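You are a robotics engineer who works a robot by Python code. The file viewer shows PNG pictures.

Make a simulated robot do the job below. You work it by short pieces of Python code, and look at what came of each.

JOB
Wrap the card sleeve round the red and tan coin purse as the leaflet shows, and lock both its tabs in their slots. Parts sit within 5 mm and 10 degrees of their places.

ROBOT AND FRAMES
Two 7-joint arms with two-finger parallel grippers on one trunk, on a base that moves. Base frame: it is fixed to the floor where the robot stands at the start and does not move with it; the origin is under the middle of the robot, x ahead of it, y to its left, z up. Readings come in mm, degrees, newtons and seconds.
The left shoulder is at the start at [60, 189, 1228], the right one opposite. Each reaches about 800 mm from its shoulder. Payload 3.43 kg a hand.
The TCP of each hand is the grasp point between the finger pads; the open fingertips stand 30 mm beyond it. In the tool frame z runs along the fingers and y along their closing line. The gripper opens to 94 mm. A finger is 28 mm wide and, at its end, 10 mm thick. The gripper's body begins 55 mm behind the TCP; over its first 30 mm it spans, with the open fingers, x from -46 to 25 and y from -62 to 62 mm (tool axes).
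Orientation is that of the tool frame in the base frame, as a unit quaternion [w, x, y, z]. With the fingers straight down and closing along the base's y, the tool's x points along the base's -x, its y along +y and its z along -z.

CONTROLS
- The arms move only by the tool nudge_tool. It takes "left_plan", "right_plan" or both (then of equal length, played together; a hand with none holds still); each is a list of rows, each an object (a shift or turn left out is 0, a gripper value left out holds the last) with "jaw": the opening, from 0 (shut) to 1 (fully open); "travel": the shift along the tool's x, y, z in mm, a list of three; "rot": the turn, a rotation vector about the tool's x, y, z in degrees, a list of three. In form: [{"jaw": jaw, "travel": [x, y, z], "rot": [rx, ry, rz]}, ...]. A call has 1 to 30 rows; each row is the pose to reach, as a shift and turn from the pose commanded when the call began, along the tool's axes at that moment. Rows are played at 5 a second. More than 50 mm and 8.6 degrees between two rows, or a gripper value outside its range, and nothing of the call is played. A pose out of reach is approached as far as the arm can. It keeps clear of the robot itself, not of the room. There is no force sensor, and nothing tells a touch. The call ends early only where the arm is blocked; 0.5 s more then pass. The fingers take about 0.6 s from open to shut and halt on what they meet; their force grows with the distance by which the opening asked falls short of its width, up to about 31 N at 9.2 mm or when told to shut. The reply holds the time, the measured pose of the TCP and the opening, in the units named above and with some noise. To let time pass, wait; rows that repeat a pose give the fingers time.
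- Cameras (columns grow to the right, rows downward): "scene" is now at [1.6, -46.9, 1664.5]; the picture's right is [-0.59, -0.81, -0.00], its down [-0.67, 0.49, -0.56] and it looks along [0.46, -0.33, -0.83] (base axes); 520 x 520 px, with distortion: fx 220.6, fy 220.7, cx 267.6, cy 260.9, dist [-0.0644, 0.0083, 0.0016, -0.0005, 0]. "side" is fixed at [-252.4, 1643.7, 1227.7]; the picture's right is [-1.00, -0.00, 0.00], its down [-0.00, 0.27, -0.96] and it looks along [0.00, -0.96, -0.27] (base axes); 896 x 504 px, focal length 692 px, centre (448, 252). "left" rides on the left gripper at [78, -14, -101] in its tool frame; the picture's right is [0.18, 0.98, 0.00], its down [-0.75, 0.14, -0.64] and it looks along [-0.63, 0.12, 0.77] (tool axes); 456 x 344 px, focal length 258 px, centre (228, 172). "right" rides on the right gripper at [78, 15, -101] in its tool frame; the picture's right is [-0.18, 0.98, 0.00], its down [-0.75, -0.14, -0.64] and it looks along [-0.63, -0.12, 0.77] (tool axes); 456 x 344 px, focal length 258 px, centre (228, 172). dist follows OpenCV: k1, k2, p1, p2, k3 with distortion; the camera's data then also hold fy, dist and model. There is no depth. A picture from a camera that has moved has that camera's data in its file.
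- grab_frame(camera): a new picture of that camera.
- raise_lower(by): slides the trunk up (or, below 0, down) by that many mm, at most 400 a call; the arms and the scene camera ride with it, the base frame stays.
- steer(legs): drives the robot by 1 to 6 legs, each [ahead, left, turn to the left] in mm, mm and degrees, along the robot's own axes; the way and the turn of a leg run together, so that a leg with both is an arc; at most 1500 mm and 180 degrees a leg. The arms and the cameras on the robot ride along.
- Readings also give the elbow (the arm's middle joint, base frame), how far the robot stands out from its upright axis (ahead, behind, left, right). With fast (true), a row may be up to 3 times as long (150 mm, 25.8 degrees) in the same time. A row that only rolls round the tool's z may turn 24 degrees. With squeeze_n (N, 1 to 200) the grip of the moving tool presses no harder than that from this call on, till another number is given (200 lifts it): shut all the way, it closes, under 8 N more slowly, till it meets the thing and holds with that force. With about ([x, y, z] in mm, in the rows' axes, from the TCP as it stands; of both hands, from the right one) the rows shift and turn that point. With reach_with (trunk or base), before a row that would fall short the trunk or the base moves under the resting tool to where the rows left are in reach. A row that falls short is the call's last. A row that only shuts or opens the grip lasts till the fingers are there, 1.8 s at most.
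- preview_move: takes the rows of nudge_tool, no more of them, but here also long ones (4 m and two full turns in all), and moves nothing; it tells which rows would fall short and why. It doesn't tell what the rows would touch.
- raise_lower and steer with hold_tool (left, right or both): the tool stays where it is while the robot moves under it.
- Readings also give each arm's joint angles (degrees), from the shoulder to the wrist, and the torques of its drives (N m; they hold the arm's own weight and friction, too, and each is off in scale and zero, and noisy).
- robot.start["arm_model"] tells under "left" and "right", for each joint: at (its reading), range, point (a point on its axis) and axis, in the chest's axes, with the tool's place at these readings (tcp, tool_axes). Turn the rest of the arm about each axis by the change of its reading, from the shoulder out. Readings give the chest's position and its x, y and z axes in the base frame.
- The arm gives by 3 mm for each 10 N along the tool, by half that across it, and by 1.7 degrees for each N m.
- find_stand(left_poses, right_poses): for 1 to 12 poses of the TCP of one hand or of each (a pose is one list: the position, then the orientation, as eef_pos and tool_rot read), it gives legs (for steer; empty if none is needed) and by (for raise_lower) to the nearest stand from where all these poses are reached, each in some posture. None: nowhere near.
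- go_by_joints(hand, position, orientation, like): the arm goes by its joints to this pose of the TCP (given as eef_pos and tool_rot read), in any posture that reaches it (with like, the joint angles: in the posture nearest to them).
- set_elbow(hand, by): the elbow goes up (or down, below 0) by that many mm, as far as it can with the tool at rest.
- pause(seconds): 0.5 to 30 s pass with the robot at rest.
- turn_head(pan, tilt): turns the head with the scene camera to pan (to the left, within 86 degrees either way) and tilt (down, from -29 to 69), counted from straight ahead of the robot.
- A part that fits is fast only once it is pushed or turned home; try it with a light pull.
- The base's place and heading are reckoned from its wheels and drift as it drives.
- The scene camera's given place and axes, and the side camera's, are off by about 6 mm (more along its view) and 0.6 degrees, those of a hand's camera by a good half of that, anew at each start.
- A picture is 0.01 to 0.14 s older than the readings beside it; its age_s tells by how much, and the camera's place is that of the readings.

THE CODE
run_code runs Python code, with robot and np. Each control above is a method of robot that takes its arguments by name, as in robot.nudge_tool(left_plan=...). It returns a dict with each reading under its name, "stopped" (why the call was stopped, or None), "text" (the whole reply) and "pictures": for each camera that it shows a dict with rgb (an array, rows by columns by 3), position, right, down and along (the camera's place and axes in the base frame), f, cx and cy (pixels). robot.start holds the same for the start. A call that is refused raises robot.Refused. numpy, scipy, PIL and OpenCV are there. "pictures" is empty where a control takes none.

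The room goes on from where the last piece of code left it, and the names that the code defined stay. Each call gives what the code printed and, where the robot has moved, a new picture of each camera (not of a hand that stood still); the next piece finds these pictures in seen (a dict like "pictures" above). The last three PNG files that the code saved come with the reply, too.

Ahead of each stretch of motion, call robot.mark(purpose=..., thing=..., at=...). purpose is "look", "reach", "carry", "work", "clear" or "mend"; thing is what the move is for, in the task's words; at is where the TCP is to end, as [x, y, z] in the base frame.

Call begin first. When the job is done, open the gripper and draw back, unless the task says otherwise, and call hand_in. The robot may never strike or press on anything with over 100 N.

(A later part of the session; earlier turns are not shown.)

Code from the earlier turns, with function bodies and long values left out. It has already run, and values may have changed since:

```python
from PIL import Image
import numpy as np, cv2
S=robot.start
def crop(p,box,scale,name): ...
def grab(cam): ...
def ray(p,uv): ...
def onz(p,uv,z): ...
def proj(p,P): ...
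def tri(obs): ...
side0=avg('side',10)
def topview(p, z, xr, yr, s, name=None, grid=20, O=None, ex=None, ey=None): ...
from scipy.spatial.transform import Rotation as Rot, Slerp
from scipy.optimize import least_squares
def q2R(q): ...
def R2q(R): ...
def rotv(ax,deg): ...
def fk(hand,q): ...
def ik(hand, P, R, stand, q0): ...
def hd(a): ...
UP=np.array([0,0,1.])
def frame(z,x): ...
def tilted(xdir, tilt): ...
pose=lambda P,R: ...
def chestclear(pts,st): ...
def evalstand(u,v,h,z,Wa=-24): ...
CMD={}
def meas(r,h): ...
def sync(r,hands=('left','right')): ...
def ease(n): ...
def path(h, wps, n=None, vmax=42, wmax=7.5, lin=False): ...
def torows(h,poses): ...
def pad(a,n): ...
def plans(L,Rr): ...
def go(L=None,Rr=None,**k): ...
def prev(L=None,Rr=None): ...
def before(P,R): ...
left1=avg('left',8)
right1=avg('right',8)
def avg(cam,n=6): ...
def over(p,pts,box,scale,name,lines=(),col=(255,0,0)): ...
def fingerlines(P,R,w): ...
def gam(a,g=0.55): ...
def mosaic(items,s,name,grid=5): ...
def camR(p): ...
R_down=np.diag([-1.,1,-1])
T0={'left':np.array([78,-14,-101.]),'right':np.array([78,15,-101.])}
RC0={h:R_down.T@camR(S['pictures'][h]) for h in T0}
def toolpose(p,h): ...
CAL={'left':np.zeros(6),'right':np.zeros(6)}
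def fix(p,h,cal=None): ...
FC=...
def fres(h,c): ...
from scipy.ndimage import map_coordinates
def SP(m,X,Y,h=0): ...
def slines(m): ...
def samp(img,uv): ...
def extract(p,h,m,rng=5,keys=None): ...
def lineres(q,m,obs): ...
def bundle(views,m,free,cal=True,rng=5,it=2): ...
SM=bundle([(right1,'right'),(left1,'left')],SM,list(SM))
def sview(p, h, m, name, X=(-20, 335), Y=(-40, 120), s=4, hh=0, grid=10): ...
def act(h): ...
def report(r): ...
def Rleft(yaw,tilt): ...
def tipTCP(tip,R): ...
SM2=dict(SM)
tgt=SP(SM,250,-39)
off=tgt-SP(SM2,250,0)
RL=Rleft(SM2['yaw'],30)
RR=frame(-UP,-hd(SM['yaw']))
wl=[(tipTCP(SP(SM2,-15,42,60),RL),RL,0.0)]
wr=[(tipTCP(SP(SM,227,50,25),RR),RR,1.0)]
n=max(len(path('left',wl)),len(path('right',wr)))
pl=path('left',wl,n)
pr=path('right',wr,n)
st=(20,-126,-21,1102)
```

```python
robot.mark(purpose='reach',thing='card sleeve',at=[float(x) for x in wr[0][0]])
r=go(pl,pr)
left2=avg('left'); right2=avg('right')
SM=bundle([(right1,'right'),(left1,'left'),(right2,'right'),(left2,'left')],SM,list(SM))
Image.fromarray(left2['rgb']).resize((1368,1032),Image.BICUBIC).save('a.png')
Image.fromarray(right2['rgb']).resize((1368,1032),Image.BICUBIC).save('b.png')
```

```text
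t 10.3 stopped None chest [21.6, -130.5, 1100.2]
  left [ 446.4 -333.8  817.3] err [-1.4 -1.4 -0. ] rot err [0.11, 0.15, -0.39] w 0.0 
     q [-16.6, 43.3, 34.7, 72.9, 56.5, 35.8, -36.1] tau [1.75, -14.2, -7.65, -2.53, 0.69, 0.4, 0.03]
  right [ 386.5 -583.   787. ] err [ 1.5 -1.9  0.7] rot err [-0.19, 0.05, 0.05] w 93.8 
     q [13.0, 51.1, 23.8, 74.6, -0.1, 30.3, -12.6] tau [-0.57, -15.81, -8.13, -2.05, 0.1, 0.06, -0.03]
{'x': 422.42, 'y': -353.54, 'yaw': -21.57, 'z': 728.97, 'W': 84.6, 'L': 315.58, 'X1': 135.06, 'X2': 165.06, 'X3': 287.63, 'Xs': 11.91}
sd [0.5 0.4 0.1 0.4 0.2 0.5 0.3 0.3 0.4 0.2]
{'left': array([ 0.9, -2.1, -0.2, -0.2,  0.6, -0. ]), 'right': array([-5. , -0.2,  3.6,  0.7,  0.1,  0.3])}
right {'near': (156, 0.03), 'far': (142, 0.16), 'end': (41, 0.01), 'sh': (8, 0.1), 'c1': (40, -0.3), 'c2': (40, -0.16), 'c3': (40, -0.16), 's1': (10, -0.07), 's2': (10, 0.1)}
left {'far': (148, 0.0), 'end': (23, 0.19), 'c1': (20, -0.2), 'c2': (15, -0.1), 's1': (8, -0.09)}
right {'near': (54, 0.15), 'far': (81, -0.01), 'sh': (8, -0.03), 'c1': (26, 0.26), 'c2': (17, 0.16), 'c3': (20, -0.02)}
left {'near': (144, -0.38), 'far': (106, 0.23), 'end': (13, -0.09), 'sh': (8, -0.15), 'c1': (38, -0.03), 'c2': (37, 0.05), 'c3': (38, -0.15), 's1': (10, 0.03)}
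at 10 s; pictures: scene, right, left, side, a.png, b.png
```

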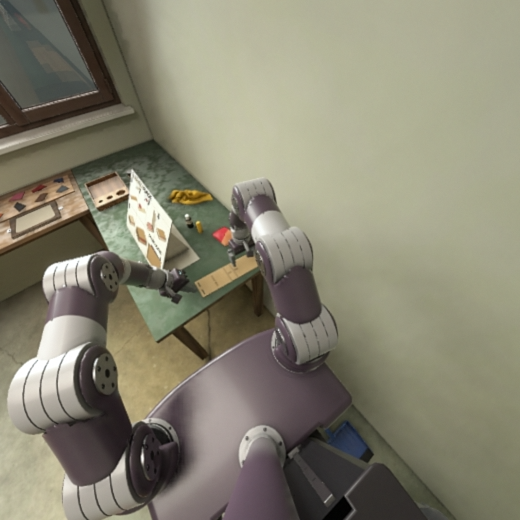

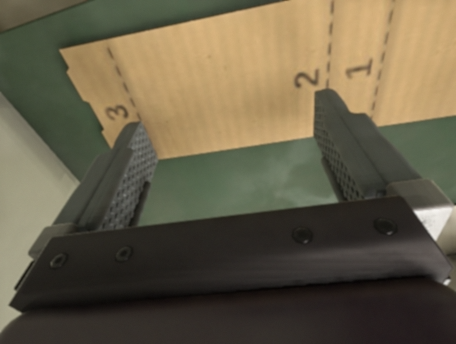

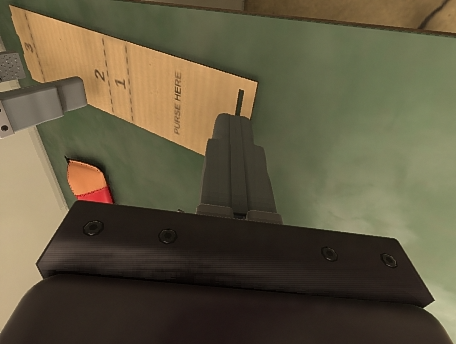

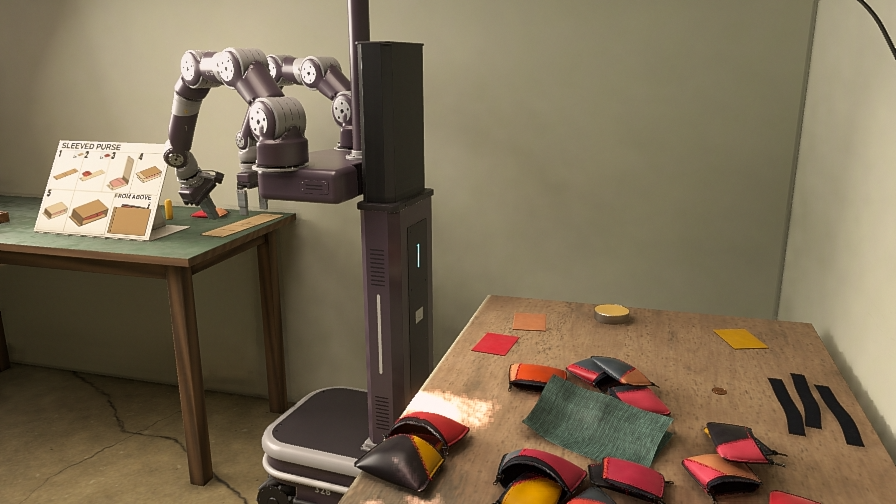

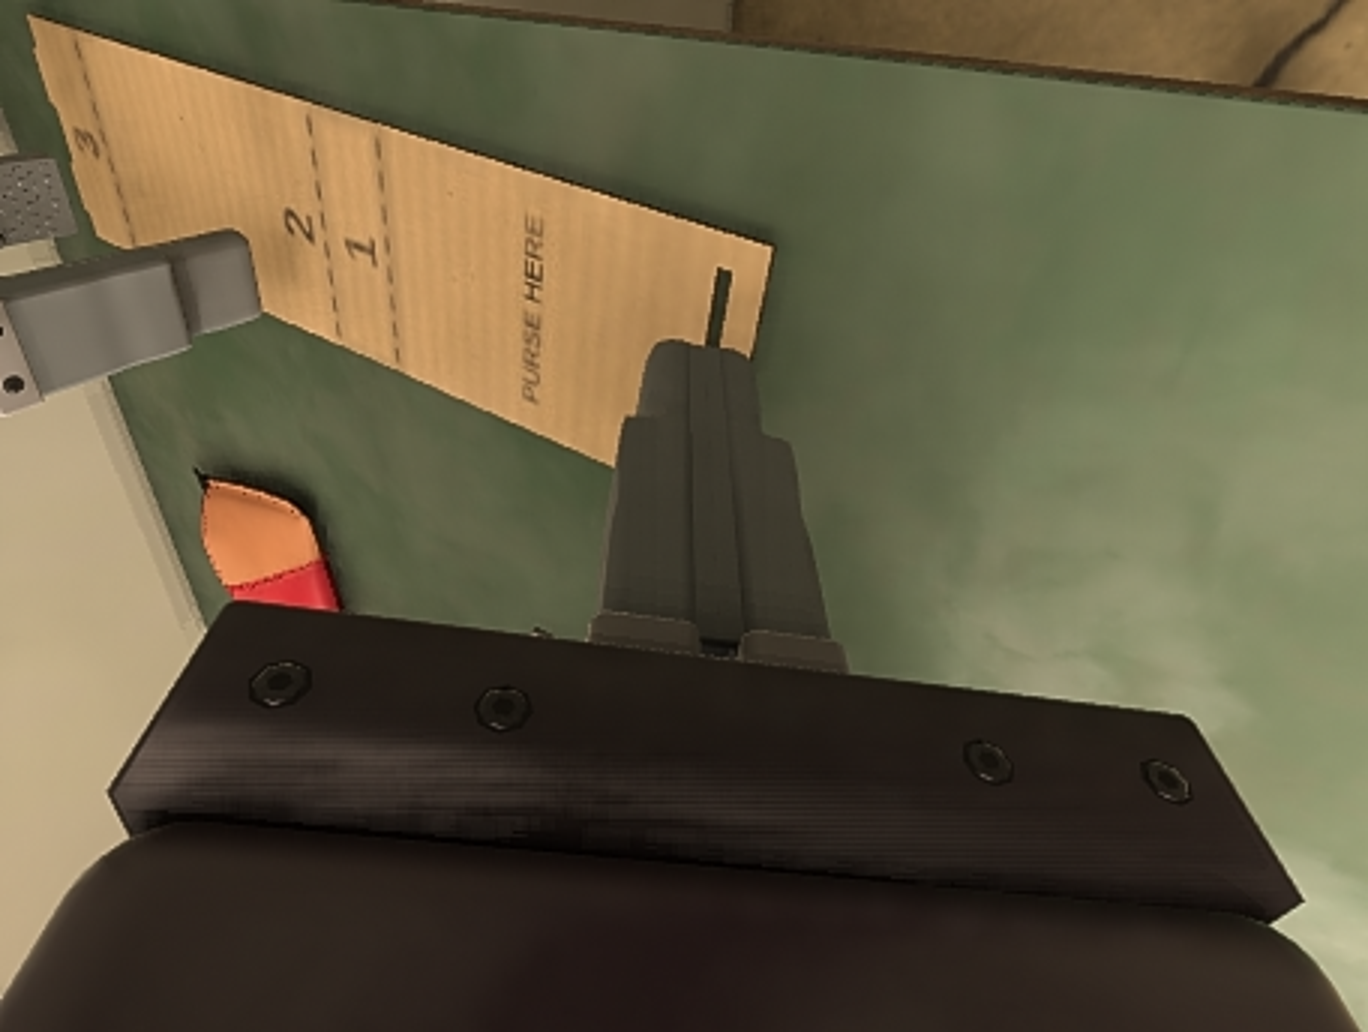

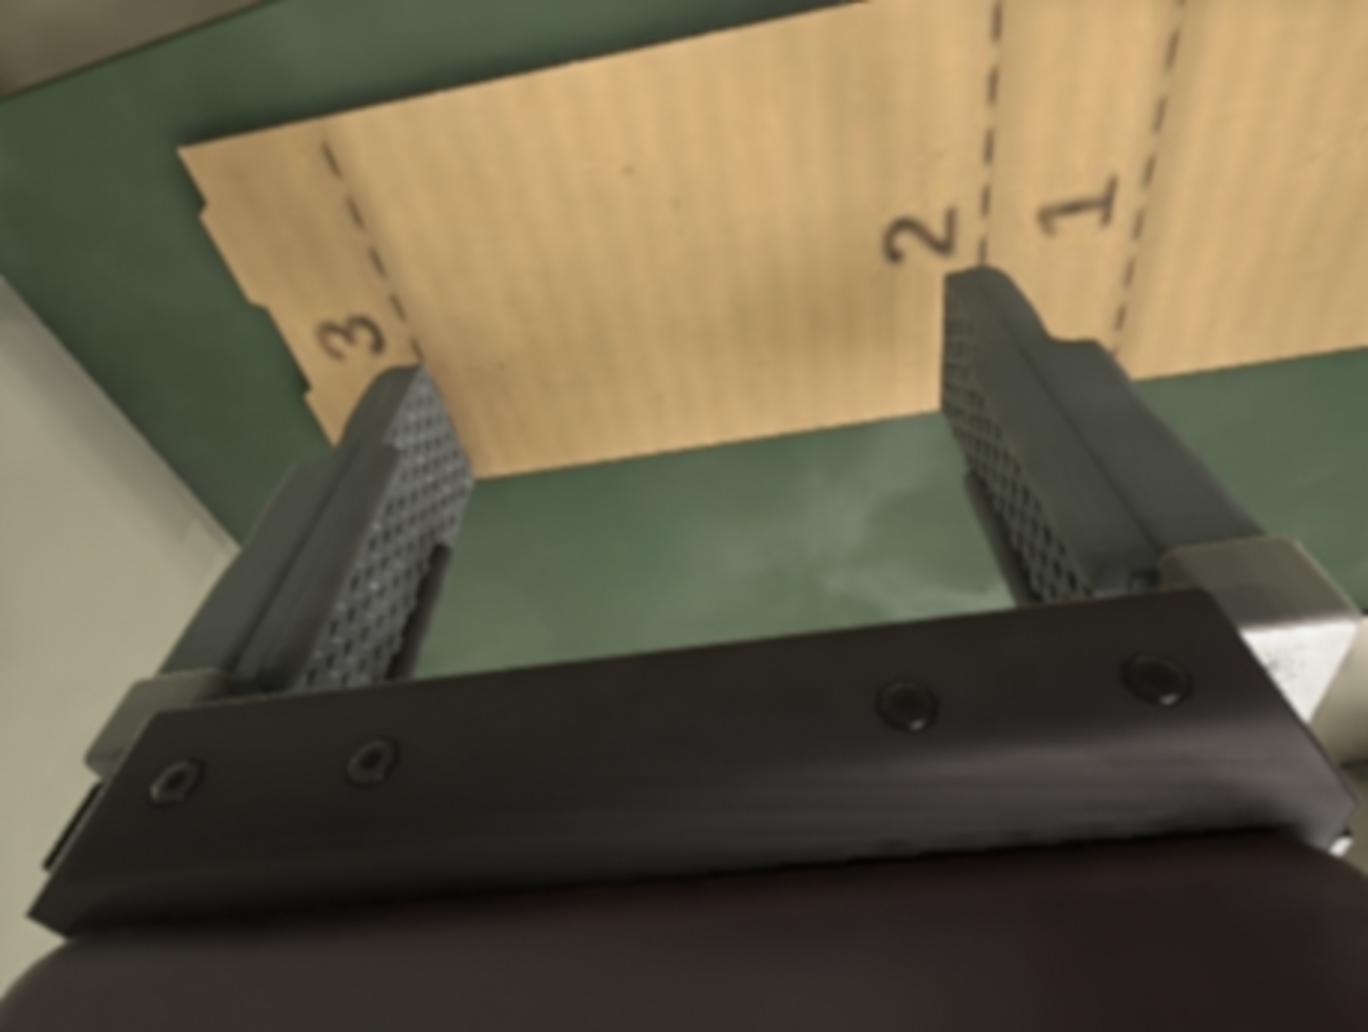

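```python
def bundle(views,m,free,cal=True,rng=5,it=2,pv=(0.8,0.15)):
    nv=len(views); nf=len(free)
    for _ in range(it):
        O=[extract(p,h,m,rng) for p,h in views]
        Wt=[np.array([np.sqrt(min(1,3/sum(1 for b in o if b[0]==a[0]))) for a in o]) for o in O]
        def un(x):
            mm=dict(m); mm.update(dict(zip(free,x[:nf]))); e=x[nf:nf+6*nv].reshape(nv,6)
            return mm,({'left':x[-12:-6],'right':x[-6:]} if cal else CAL),e
        def f(x):
            mm,c,e=un(x); r=[]
            for i,((p,h),o) in enumerate(zip(views,O)):
                if o: r.append(lineres(fix(p,h,c[h]+e[i]),mm,o)/0.3*Wt[i])
                r+=[e[i,:3]/pv[0],e[i,3:]/pv[1]]
            if cal:
                for h in c: r+= [fres(h,c[h])/0.7,c[h][:3]/3,c[h][3:]/0.35]
            r.append((x[:nf]-np.array([m[k] for k in free]))/30)
            return np.concatenate(r)
        x0=np.r_[[m[k] for k in free],np.zeros(6*nv)]
        if cal: x0=np.r_[x0,CAL['left'],CAL['right']]
        s=least_squares(f,x0,loss='soft_l1'); m,c,e=un(s.x); m={k:float(v) for k,v in m.items()}
        if cal: CAL.update({h:np.array(c[h]) for h in c})
    sd=np.sqrt(np.diag(np.linalg.inv(s.jac.T@s.jac)))
    print({k:round(v,2) for k,v in m.items()}); print('sd',sd[:nf]); 
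    if cal: print({h:np.round(CAL[h],2).tolist() for h in CAL})
    for i,((p,h),o) in enumerate(zip(views,O)):
        rr=lineres(fix(p,h,CAL[h]+e[i]),m,o); print(h,np.round(e[i],2).tolist(),{k:(sum(1 for a in o if a[0]==k),round(float(np.median([r_ for a,r_ in zip(o,rr) if a[0]==k])),2)) for k in dict.fromkeys(a[0] for a in o)})
    return m
SM=bundle([(right1,'right'),(left1,'left'),(right2,'right'),(left2,'left')],SM,list(SM))
def force(h,r,r0):
    # external force at the TCP from the change of joint torques
    q=np.array(r[h+'_joint angles']); J=np.zeros((6,7)); p0,R0,_=fk(h,q)
    for i in range(7):
        d=q.copy(); d[i]+=0.01; p,R,_=fk(h,d); J[:3,i]=(p-p0)/1000/np.radians(.01); J[3:,i]=Rot.from_matrix(R@R0.T).as_rotvec()/np.radians(.01)
    dt=np.array(r[h+'_joint torques'])-np.array(r0[h+'_joint torques'])
    F=np.linalg.lstsq(J[:3].T,-dt,rcond=None)[0]
    return np.array(r['chest axes']).T@F
r_free=r
P=CMD['right'][0].copy(); P[2]=SM['z']+30-2.0-0.7
robot.mark(purpose='reach',thing='card sleeve',at=[float(x) for x in P])
r=go(None,path('right',[(P,RR)],5))
print(force('right',r,r_free))
```

```text
{'x': 421.75, 'y': -353.1, 'yaw': -21.47, 'z': 729.48, 'W': 84.49, 'L': 314.84, 'X1': 134.93, 'X2': 164.99, 'X3': 287.13, 'Xs': 11.9}
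sd [0.7 0.6 0.2 0.8 0.3 1.  0.4 0.5 0.9 0.2]
{'left': [0.76, -2.25, -0.07, -0.14, 0.52, 0.03], 'right': [-4.02, -1.31, 3.86, 0.28, -0.1, 0.12]}
right [-0.15, -0.46, 0.39, 0.07, 0.01, 0.04] {'near': (156, 0.06), 'far': (142, 0.13), 'end': (39, 0.07), 'sh': (8, 0.08), 'c1': (40, -0.02), 'c2': (40, 0.01), 'c3': (38, -0.19), 's1': (10, 0.0), 's2': (10, 0.05)}
left [-0.16, -0.03, 0.05, -0.01, 0.04, 0.02] {'far': (150, -0.01), 'end': (18, 0.04), 'c1': (20, -0.06), 'c2': (16, 0.01), 's1': (4, 0.03)}
right [-0.15, 0.14, -0.22, -0.0, -0.03, -0.0] {'near': (55, 0.01), 'far': (81, 0.05), 'sh': (8, -0.05), 'c1': (26, 0.13), 'c2': (18, 0.13), 'c3': (18, 0.04)}
left [0.7, 0.28, -0.23, -0.06, 0.06, -0.02] {'near': (144, -0.11), 'far': (107, 0.03), 'end': (14, -0.05), 'sh': (8, -0.04), 'c1': (38, -0.16), 'c2': (37, -0.14), 'c3': (38, -0.14), 's1': (10, -0.03)}
t 11.6 stopped None chest [21.3, -129.1, 1102.4]
  left [ 446.4 -331.9  818.3] err [-1.5  0.5  1. ] rot err [0.04, 0.02, -0.46] w 0.0 
     q [-16.5, 43.5, 34.7, 72.7, 56.5, 35.9, -36.1] tau [0.95, -13.25, -8.15, -3.07, 0.59, 0.38, 0.13]
  right [ 385.9 -580.6  762.4] err [0.9 0.5 5.7] rot err [-0.09, -0.07, 0.07] w 93.8 
     q [13.0, 55.1, 24.1, 72.0, 0.0, 28.7, -12.8] tau [-1.55, -10.8, -5.89, -1.99, 0.15, -0.6, 0.05]
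[-5.3  1.1 14.4]
at 12 s; pictures: scene, right, side
```

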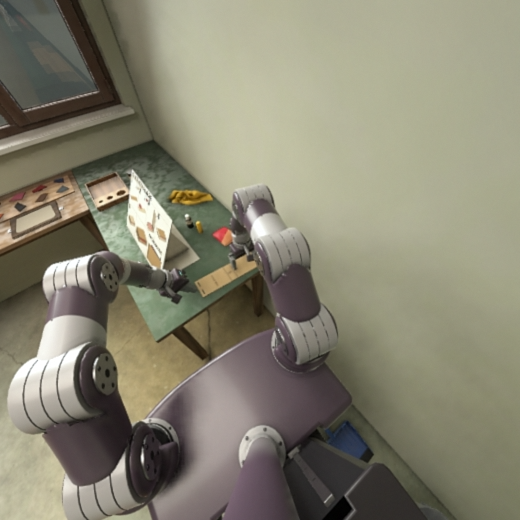

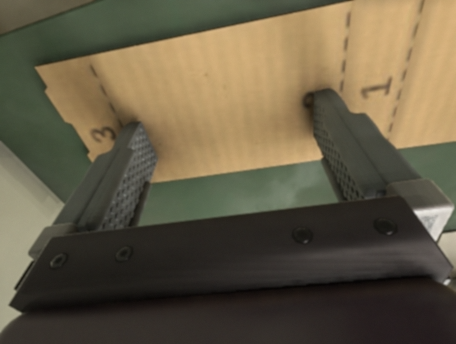

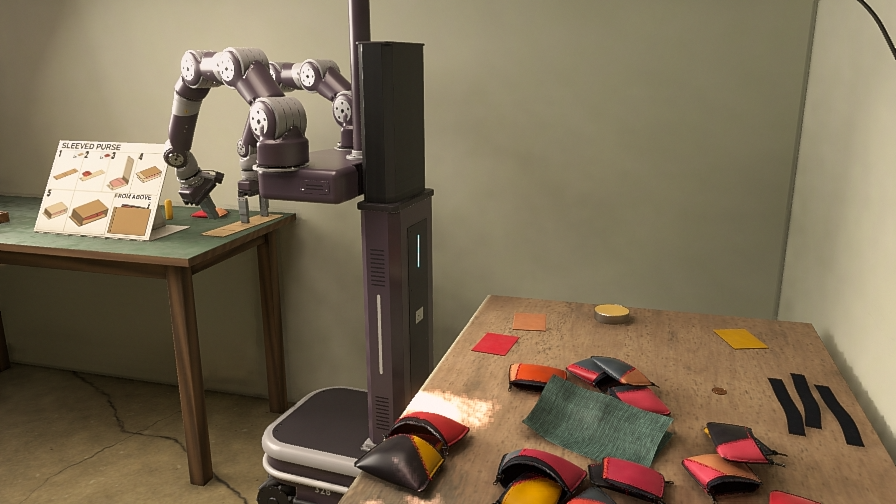

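```python
right3=avg('right'); left3=avg('left')
SM['z']=731.
SM=bundle([(right1,'right'),(left1,'left'),(right2,'right'),(left2,'left'),(right3,'right'),(left3,'left')],SM,[k for k in SM if k!='z'],pv=(1.1,0.12))
def toS(m,P):
    d=np.array(P)-SP(m,0,0); return np.array([-d@hd(m['yaw']+90),d@hd(m['yaw']),d[2]])
def tableedge(p,h,m,Xs,Y0,z):
    q=fix(p,h); rgb=p['rgb'].astype(float); g=rgb[...,1]-rgb[...,0]; out=[]
    for X in Xs:
        Y=Y0(X)+np.arange(-7,7,0.1); P=np.array([SP(m,X,y) for y in Y]); P[:,2]=z
        uv=proj(q,P)
        if (uv.min(0)<1).any() or uv[:,0].max()>455: continue
        pr=samp(g,uv); mid=(pr[:15].mean()+pr[-15:].mean())/2
        i=np.where(pr<mid)[0].max(); out.append((X,round(float(Y[i]),1)))
    return out
for p,h in ((right1,'right'),(left2,'left'),(left3,'left'),(right3,'right')):
    print(h,tableedge(p,h,SM,range(-100,341,40),lambda X:-44.6+0.093*X,729))
Image.fromarray(left3['rgb']).crop((0,0,280,140)).resize((1400,700),Image.BICUBIC).save('a.png')
```

```text
{'x': 421.86, 'y': -352.76, 'yaw': -21.49, 'z': 731.0, 'W': 84.15, 'L': 313.53, 'X1': 134.43, 'X2': 164.44, 'X3': 286.02, 'Xs': 11.86}
sd [0.7 0.6 0.1 0.3 0.9 0.4 0.5 0.8 0.1]
{'left': [0.84, -2.22, -0.11, -0.12, 0.5, 0.05], 'right': [-3.72, -1.42, 3.68, 0.23, -0.19, 0.1]}
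right [-0.67, 0.04, 0.48, 0.01, 0.01, 0.04] {'near': (154, 0.07), 'far': (141, 0.14), 'end': (41, 0.08), 'sh': (9, 0.06), 'c1': (39, 0.09), 'c2': (40, 0.01), 'c3': (40, -0.26), 's1': (10, 0.04), 's2': (10, 0.01)}
left [-0.75, -0.33, -0.03, 0.01, 0.02, 0.0] {'far': (149, -0.01), 'end': (31, 0.11), 'c1': (20, -0.06), 'c2': (15, 0.02), 's1': (10, -0.04), 's2': (4, 0.09)}
right [-0.25, 1.1, -0.8, -0.03, -0.02, -0.0] {'near': (54, -0.0), 'far': (81, 0.03), 'sh': (9, 0.01), 'c1': (30, 0.22), 'c2': (18, 0.17), 'c3': (19, 0.04)}
left [0.55, 0.06, -0.69, -0.06, 0.03, 0.0] {'near': (143, -0.09), 'far': (106, 0.03), 'end': (14, -0.08), 'sh': (9, -0.03), 'c1': (39, -0.19), 'c2': (38, -0.22), 'c3': (38, -0.17), 's1': (10, -0.06)}
right [-0.12, -0.49, -0.77, 0.04, -0.04, -0.03] {'near': (68, -0.01), 'far': (73, 0.04), 'sh': (9, -0.05), 'c1': (26, 0.04), 'c2': (16, 0.04), 'c3': (12, 0.08)}
left [0.82, -0.25, 0.12, 0.03, -0.0, 0.01] {'near': (145, -0.07), 'far': (92, 0.06), 'end': (14, -0.0), 'sh': (6, 0.04), 'c1': (39, -0.23), 'c2': (23, -0.15), 'c3': (21, 0.07), 's1': (10, -0.03)}
right [(220, -24.7), (260, -21.5), (300, -17.9), (340, -14.6)]
left [(-60, -47.9), (-20, -44.2)]
left [(-60, -47.5), (-20, -44.0)]
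right [(300, -17.2)]
at 12 s; pictures: a.png
```

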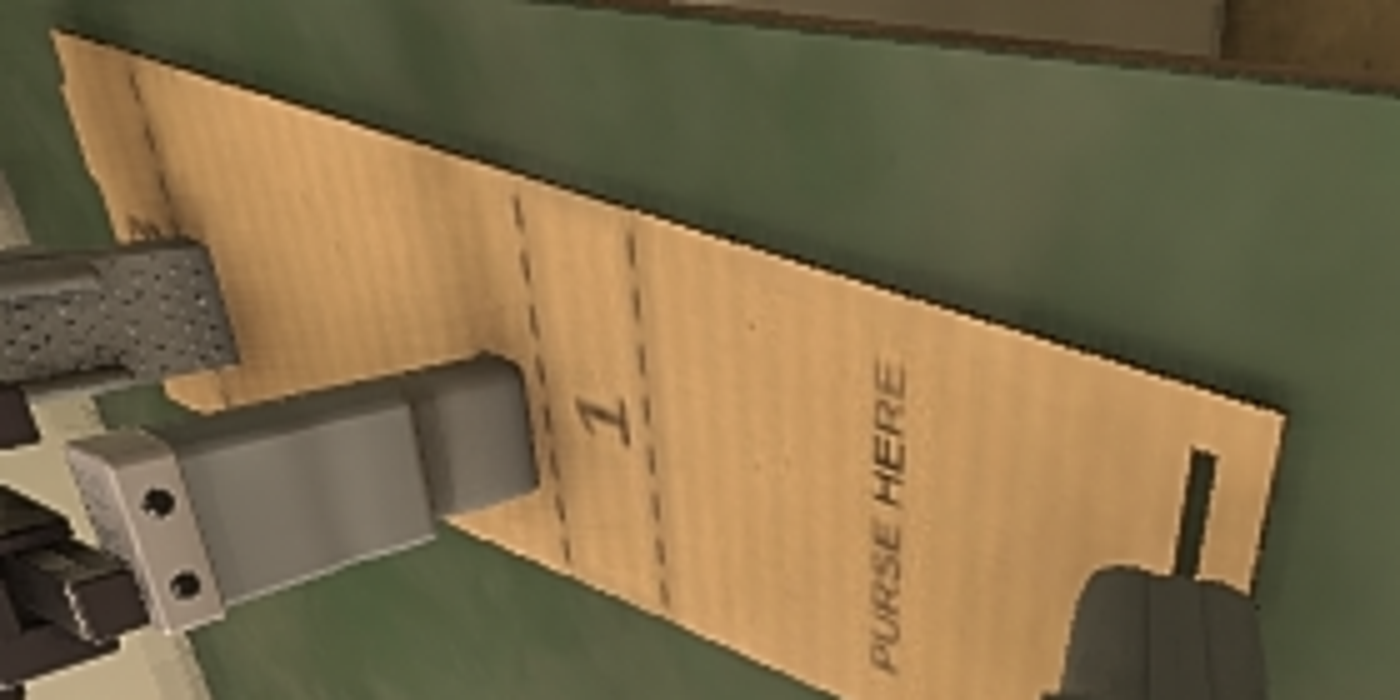

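```python
TE=(SP(SM,0,-42.6),SP(SM,300,-18.0))   # table edge
SM2=dict(SM); SM2['yaw']=SM['yaw']-3
off=SP(SM,250,-42.5)-SP(SM2,250,0); SM2['x']+=float(off[0]); SM2['y']+=float(off[1])
hs=toS(SM,CMD['right'][0]); Pn=SP(SM2,hs[0],hs[1],hs[2]+1.7); Rn=rotv(UP,-3)@CMD['right'][1]
P1=CMD['right'][0]+1.7*UP+(Pn-CMD['right'][0])*np.array([.04,.04,0])
robot.mark(purpose='work',thing='card sleeve',at=[float(x) for x in Pn])
CMD0=CMD['right']
pr=path('right',[(Pn,Rn)],8); pr=[(np.r_[P[:2],Pn[2]],R,j) for P,R,j in pr]
r=go(None,pr); print(force('right',r,r_free))
right4=avg('right'); left4=avg('left')
SM2=bundle([(right4,'right'),(left4,'left')],SM2,['x','y','yaw'],cal=False,rng=8,it=3)
Image.fromarray(right4['rgb']).resize((1368,1032),Image.BICUBIC).save('a.png')
```

```text
t 13.5 stopped None chest [22.0, -129.0, 1101.4]
  left [ 446.6 -331.7  817.6] err [-1.2  0.8  0.3] rot err [0.05, 0.08, -0.35] w 0.0 
     q [-16.5, 43.4, 34.7, 72.8, 56.5, 35.9, -36.2] tau [1.1, -13.99, -8.05, -3.23, 0.7, 0.34, 0.02]
  right [ 351.7 -571.4  763. ] err [ 6.1 -3.   4.5] rot err [-0.25, -0.32, 0.11] w 93.8 
     q [14.6, 48.9, 28.8, 80.1, 0.4, 21.7, -11.8] tau [0.25, -8.83, -1.97, 1.8, 0.06, 1.02, 0.08]
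[ 5.1 -1.2 13. ]
{'x': 406.96, 'y': -348.12, 'yaw': -24.77, 'z': 731.0, 'W': 84.15, 'L': 313.53, 'X1': 134.43, 'X2': 164.44, 'X3': 286.02, 'Xs': 11.86}
sd [0.7 0.6 0.1]
right [0.04, 0.13, -0.03, 0.04, -0.07, -0.08] {'near': (79, -0.01), 'far': (73, -0.0), 'sh': (8, -0.05), 'c1': (30, 0.3), 'c2': (14, 0.11), 'c3': (12, 0.0)}
left [-0.04, 0.08, 0.46, 0.28, 0.02, 0.07] {'near': (64, 0.02), 'far': (91, 0.05), 'end': (20, 0.01), 'c1': (37, -0.08), 'c2': (22, 0.14), 'c3': (2, -2.09), 's1': (10, -0.15)}
at 14 s; pictures: scene, right, side, a.png
```

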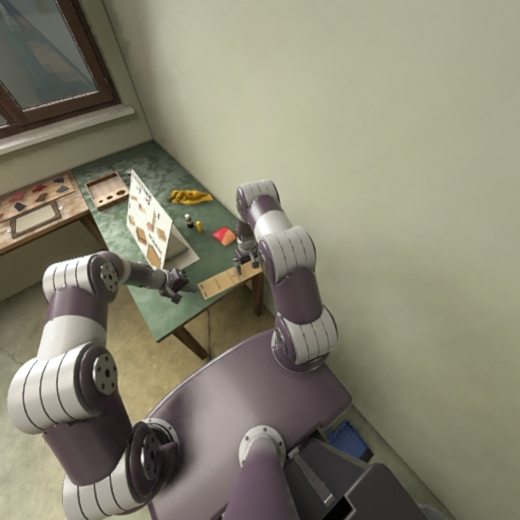

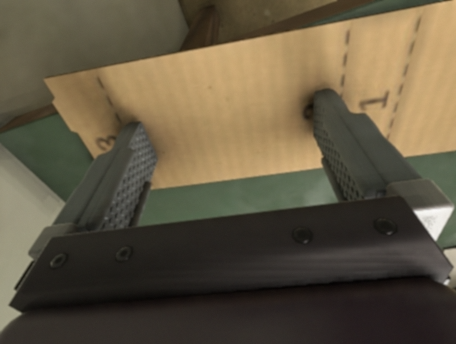

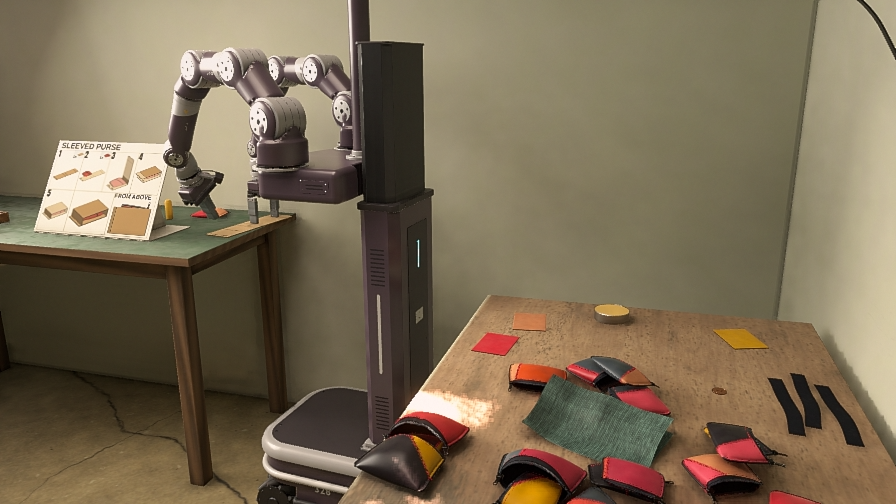

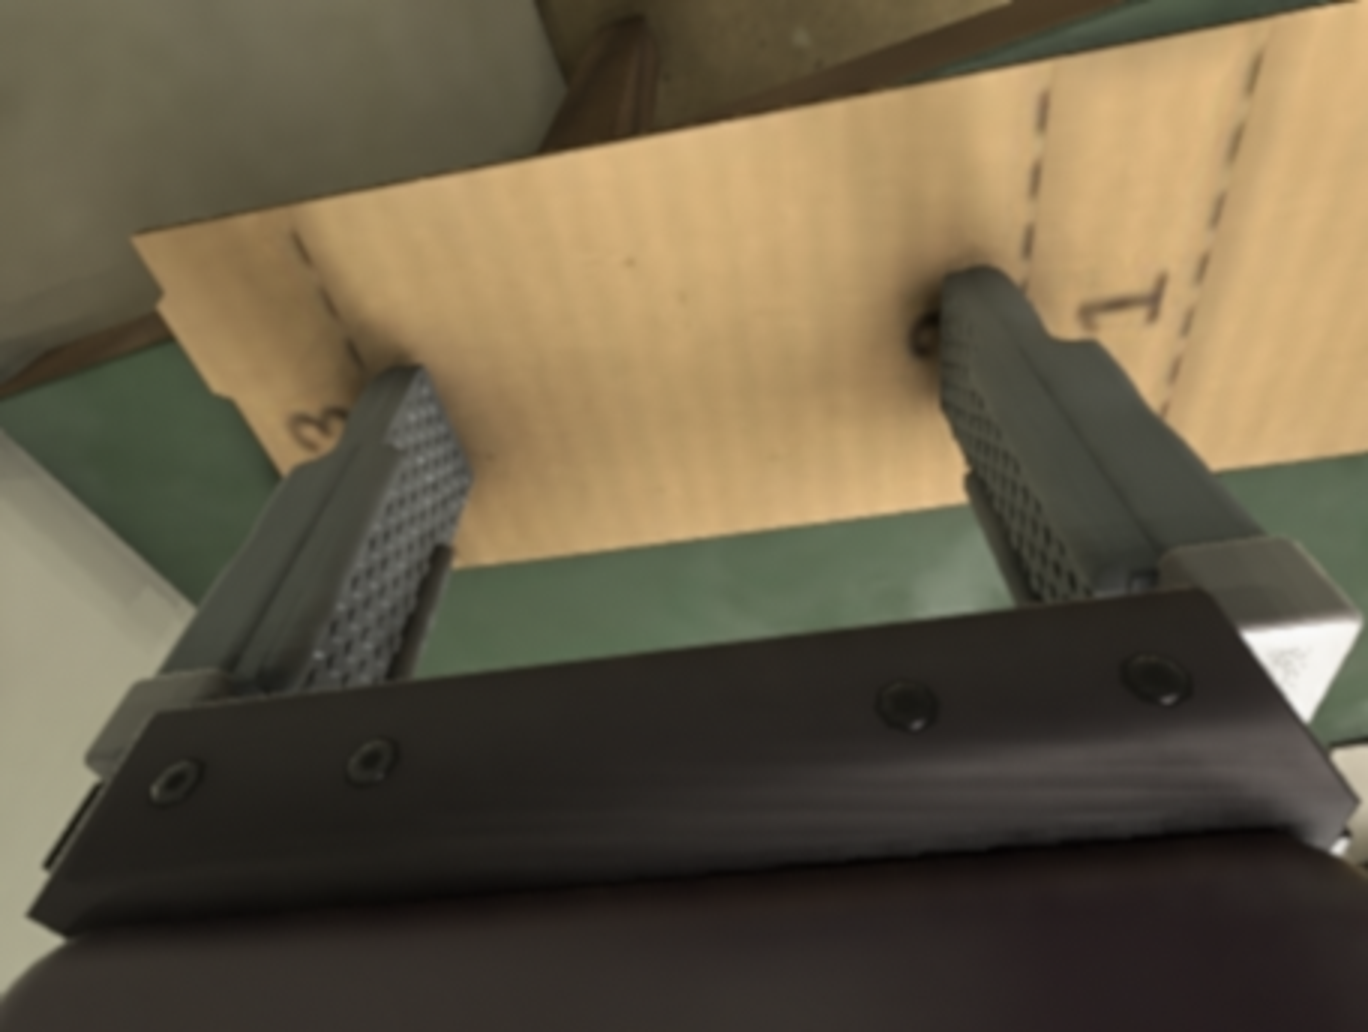

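```python
def overhang(m,X):
    a,b=toS(m,TE[0]),toS(m,TE[1]); return a[1]+(b[1]-a[1])*(X-a[0])/(b[0]-a[0])
print([round(overhang(SM2,X),1) for X in (0,135,236,250,264)])
print(tableedge(right4,'right',SM2,range(110,350,10),lambda X:overhang(SM2,X),729.5)[-3:], overhang(SM2,340))
need=20-overhang(SM2,250); print(need)
Pn=CMD['right'][0]-hd(SM2['yaw'])*(need*1.15)+0.8*UP
robot.mark(purpose='work',thing='card sleeve',at=[float(x) for x in Pn])
r=go(None,path('right',[(Pn,CMD['right'][1])],4)); print(force('right',r,r_free))
right5=avg('right'); left5=avg('left')
m=dict(SM2); m['x']-=need*hd(m['yaw'])[0]; m['y']-=need*hd(m['yaw'])[1]
SM2=bundle([(right5,'right'),(left5,'left')],m,['x','y','yaw'],cal=False,rng=8,it=3)
print([round(overhang(SM2,X),1) for X in (0,135,236,250,264)])
sview(right5,'right',SM2,'a.png',X=(100,350),Y=(-30,100),s=5)
```

```text
[np.float64(-27.1), np.float64(-8.2), np.float64(5.9), np.float64(7.9), np.float64(9.8)]
[(320, 19.0), (330, 20.4), (340, 21.7)] 20.473505568555446
12.12148147964293
t 14.7 stopped None chest [22.0, -129.2, 1101.4]
  left [ 446.6 -331.8  817.7] err [-1.2  0.6  0.4] rot err [0.06, 0.08, -0.35] w 0.0 
     q [-16.5, 43.4, 34.7, 72.8, 56.5, 35.9, -36.1] tau [0.64, -14.32, -8.05, -2.51, 0.67, 0.32, 0.1]
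  right [ 336.3 -563.9  762.7] err [ 3.4 -1.3  3.4] rot err [-0.14, -0.4, 0.11] w 93.8 
     q [15.0, 46.7, 30.5, 83.0, 0.5, 19.2, -12.2] tau [-0.08, -9.3, -3.01, 1.13, 0.01, 0.92, 0.07]
[ 3.5 -1.  13. ]
{'x': 396.11, 'y': -342.29, 'yaw': -25.24, 'z': 731.0, 'W': 84.15, 'L': 313.53, 'X1': 134.43, 'X2': 164.44, 'X3': 286.02, 'Xs': 11.86}
sd [1.  0.8 0.1]
right [-0.86, 0.43, -0.32, 0.06, -0.1, 0.01] {'near': (76, 0.01), 'far': (73, -0.0), 'sh': (7, -0.04), 'c1': (30, 0.18), 'c2': (12, 0.17), 'c3': (10, 0.0)}
left [0.85, -0.51, 0.03, 0.07, 0.09, 0.06] {'near': (41, 0.01), 'far': (95, 0.03), 'end': (27, -0.06), 'c1': (35, -0.18), 'c2': (16, -0.09), 's1': (10, -0.05), 's2': (4, -0.02)}
[np.float64(-14.9), np.float64(5.1), np.float64(20.1), np.float64(22.2), np.float64(24.2)]
at 15 s; pictures: scene, right, side, a.png
```

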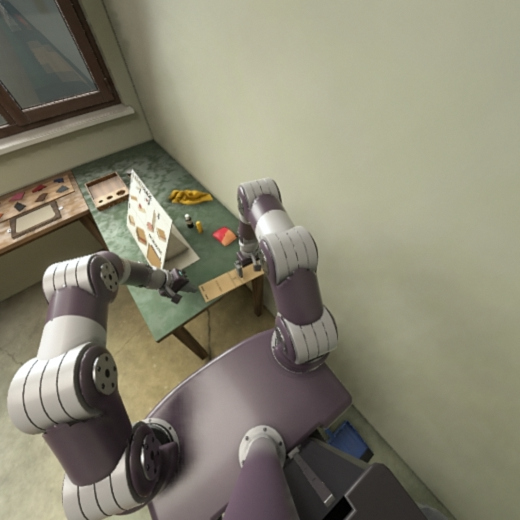

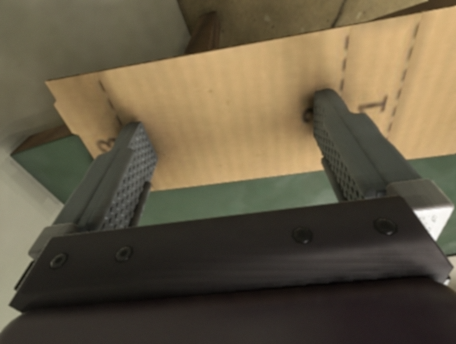

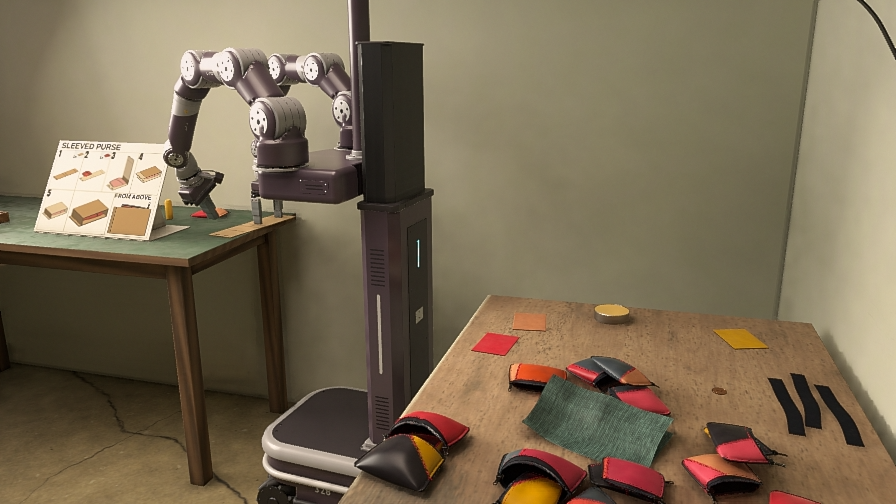

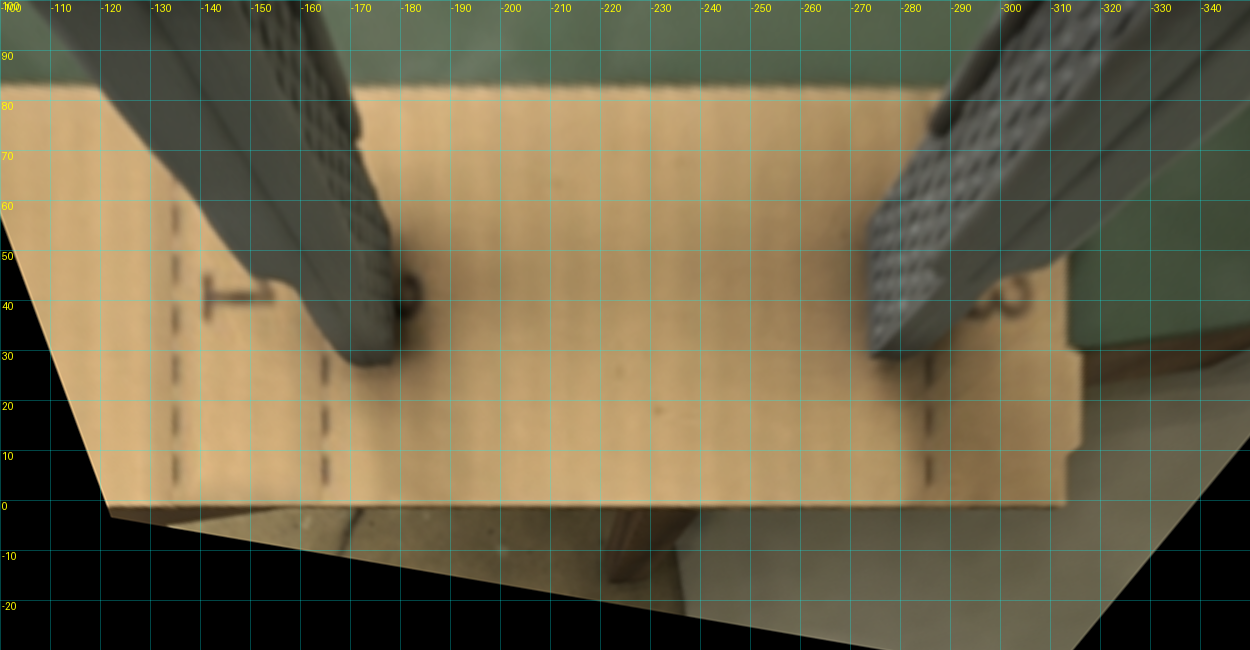

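```python
mosaic([(right1['rgb'],(170,150,255,215))],14,'a.png')
mosaic([(left2['rgb'],(55,145,125,210))],16,'b.png')
mosaic([(side0['rgb'],(186,202,234,222))],28,'c.png')
```

```text
at 15 s; pictures: a.png, b.png, c.png
```

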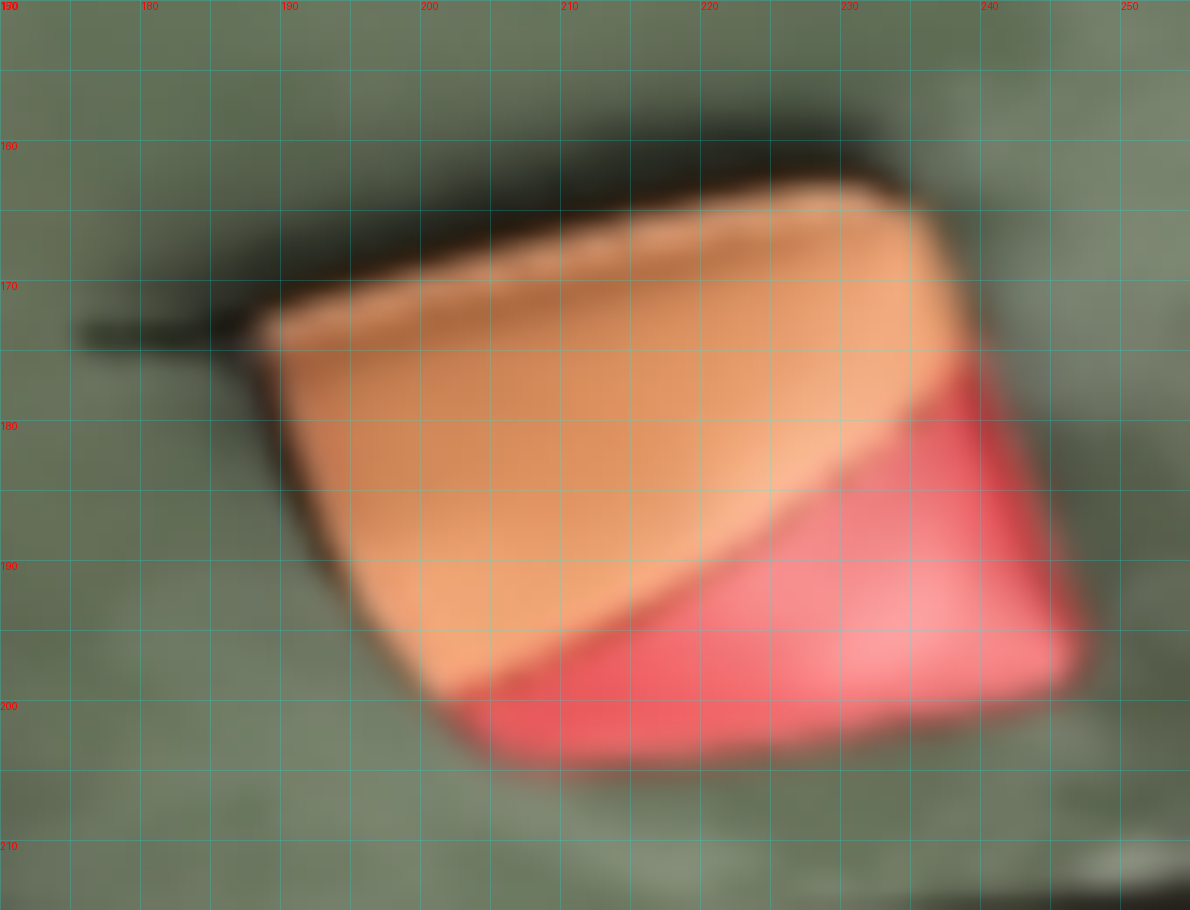

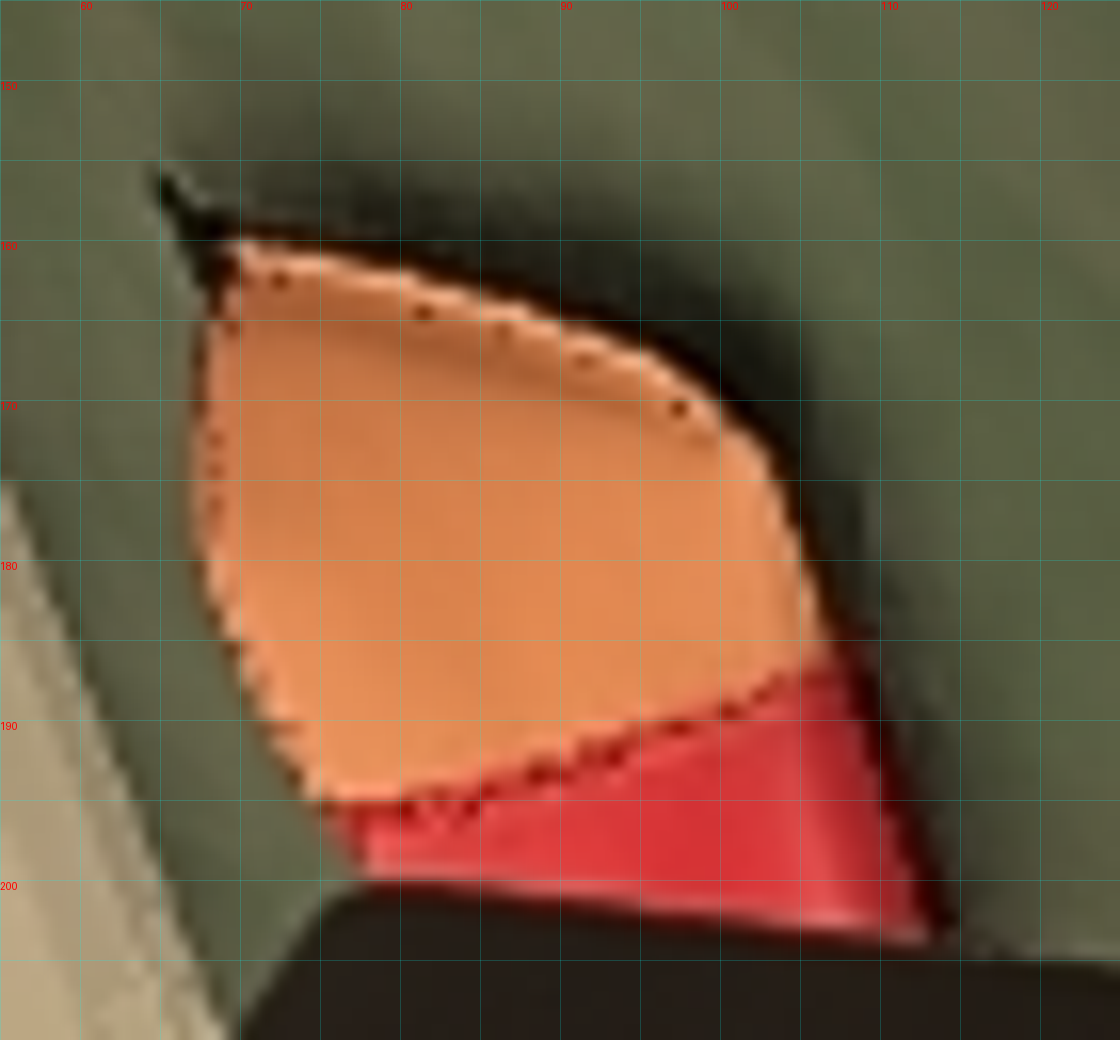

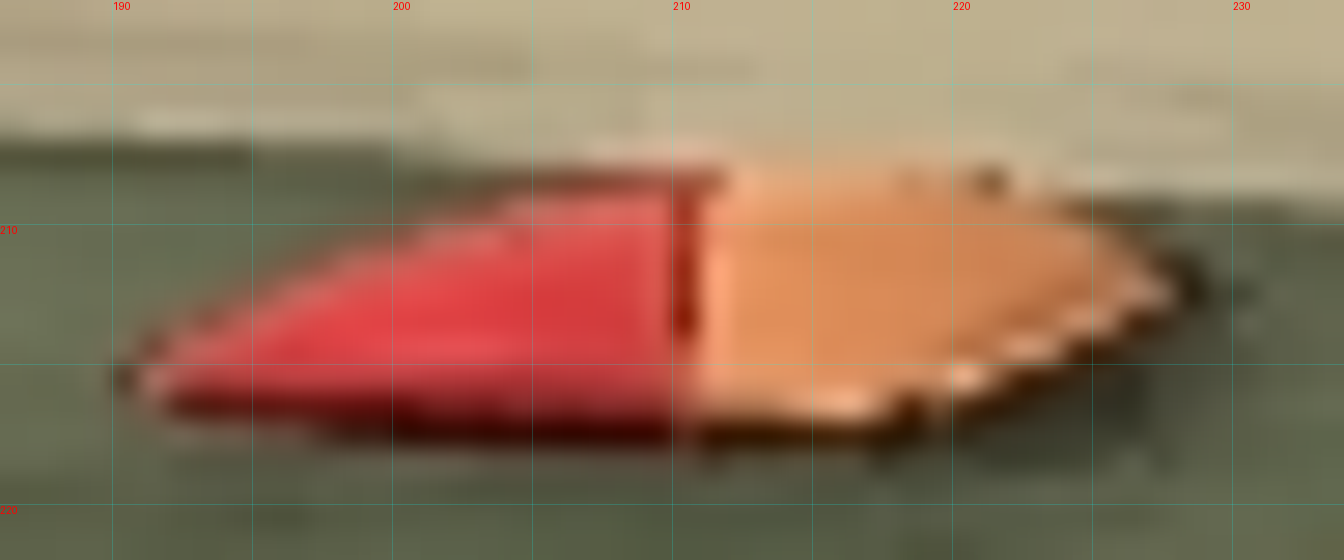

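```python
r1=fix(right1,'right'); l2=fix(left2,'left')
for n_,a,b in [('pull tip',(175.3,174),(64.7,155.7)),('zip corner',(188,173),(69,160)),('seam zip',(201.3,200.3),(74.3,195.3)),('seam bottom',(239.3,174.5),(107.5,186))]:
    print(n_,tri([(r1,a),(l2,b)]))
topview(r1,741,(480,630),(-720,-580),6,'a.png',10)
topview(l2,741,(480,630),(-720,-580),6,'b.png',10)
```

```text
pull tip (array([ 499.7, -697.7,  730.9]), [array([0. , 0.1]), array([ 0.1, -0.1])])
zip corner (array([ 501.9, -675.2,  737. ]), [array([0.1, 0.8]), array([ 0.4, -0.7])])
seam zip (array([ 558.7, -684.6,  751.3]), [array([0. , 0.3]), array([ 0.2, -0.3])])
seam bottom (array([ 541. , -606.8,  736.7]), [array([-0. , -0.1]), array([-0. ,  0.1])])
at 15 s; pictures: a.png, b.png
```

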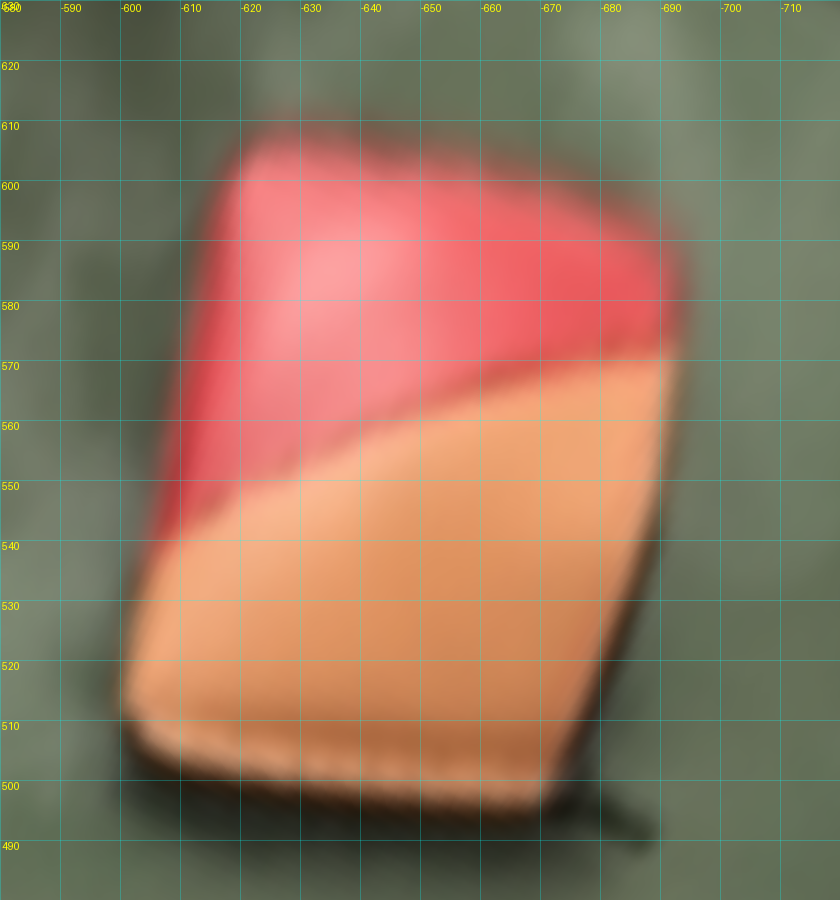

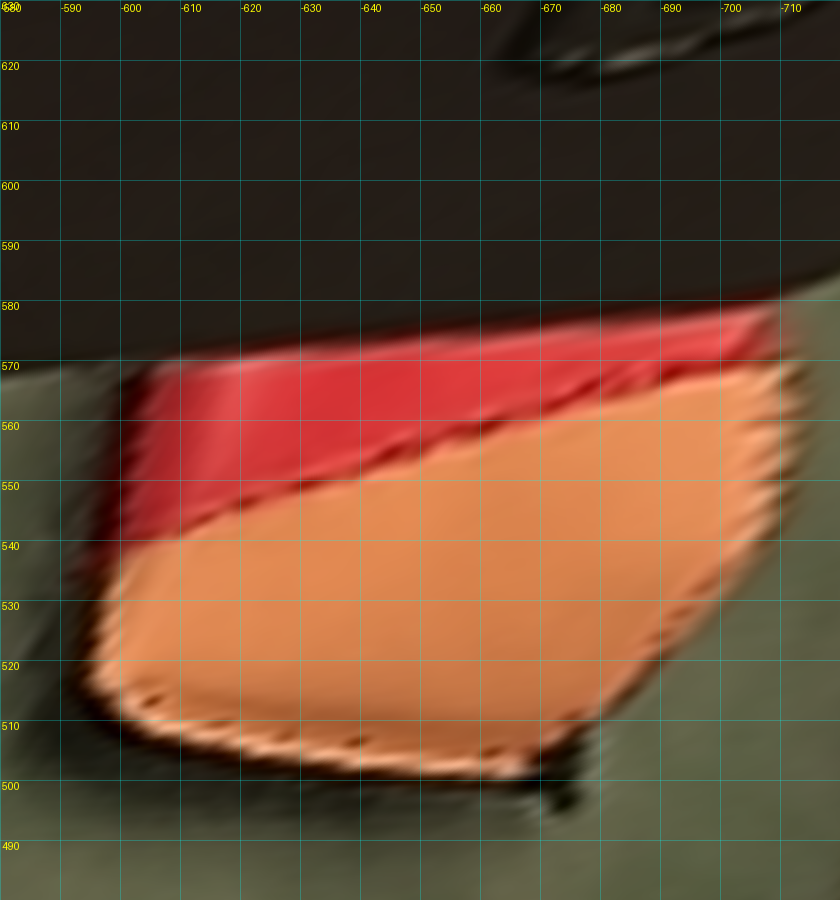

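```python
pyaw=-13.
RG=tilted(-hd(pyaw),25)
Pc=np.array([553,-652,0.])
tip=Pc+4*hd(pyaw)+UP*(730+2+14*np.sin(np.radians(25)))
G=tipTCP(tip,RG); Gpre=G-RG[:,2]*48
P0,R0=CMD['right']
wr=[(P0+np.array([3,-1,25]),R0),(0.55*P0+0.45*Gpre+UP*35,Slerp([0,1],Rot.from_matrix([R0,RG]))(0.5).as_matrix()),(Gpre,RG)]
pr=path('right',wr,10)
st=(21.5,-129,-21,1101.4)
print(G,ik('right',G,RG,st,np.array([10,60,30,40,10,30,-20.]))[:2])
prev(None,pr+[(G,RG,1.0)])
```

```text
[ 544.5 -650.   765.1] (array([ 13.2,  76. ,  22.4,  28. ,  17.2,  31.3, -34.2]), np.float64(0.0023550966733037085))
every row is in reach
at 15 s; pictures: scene, side
```

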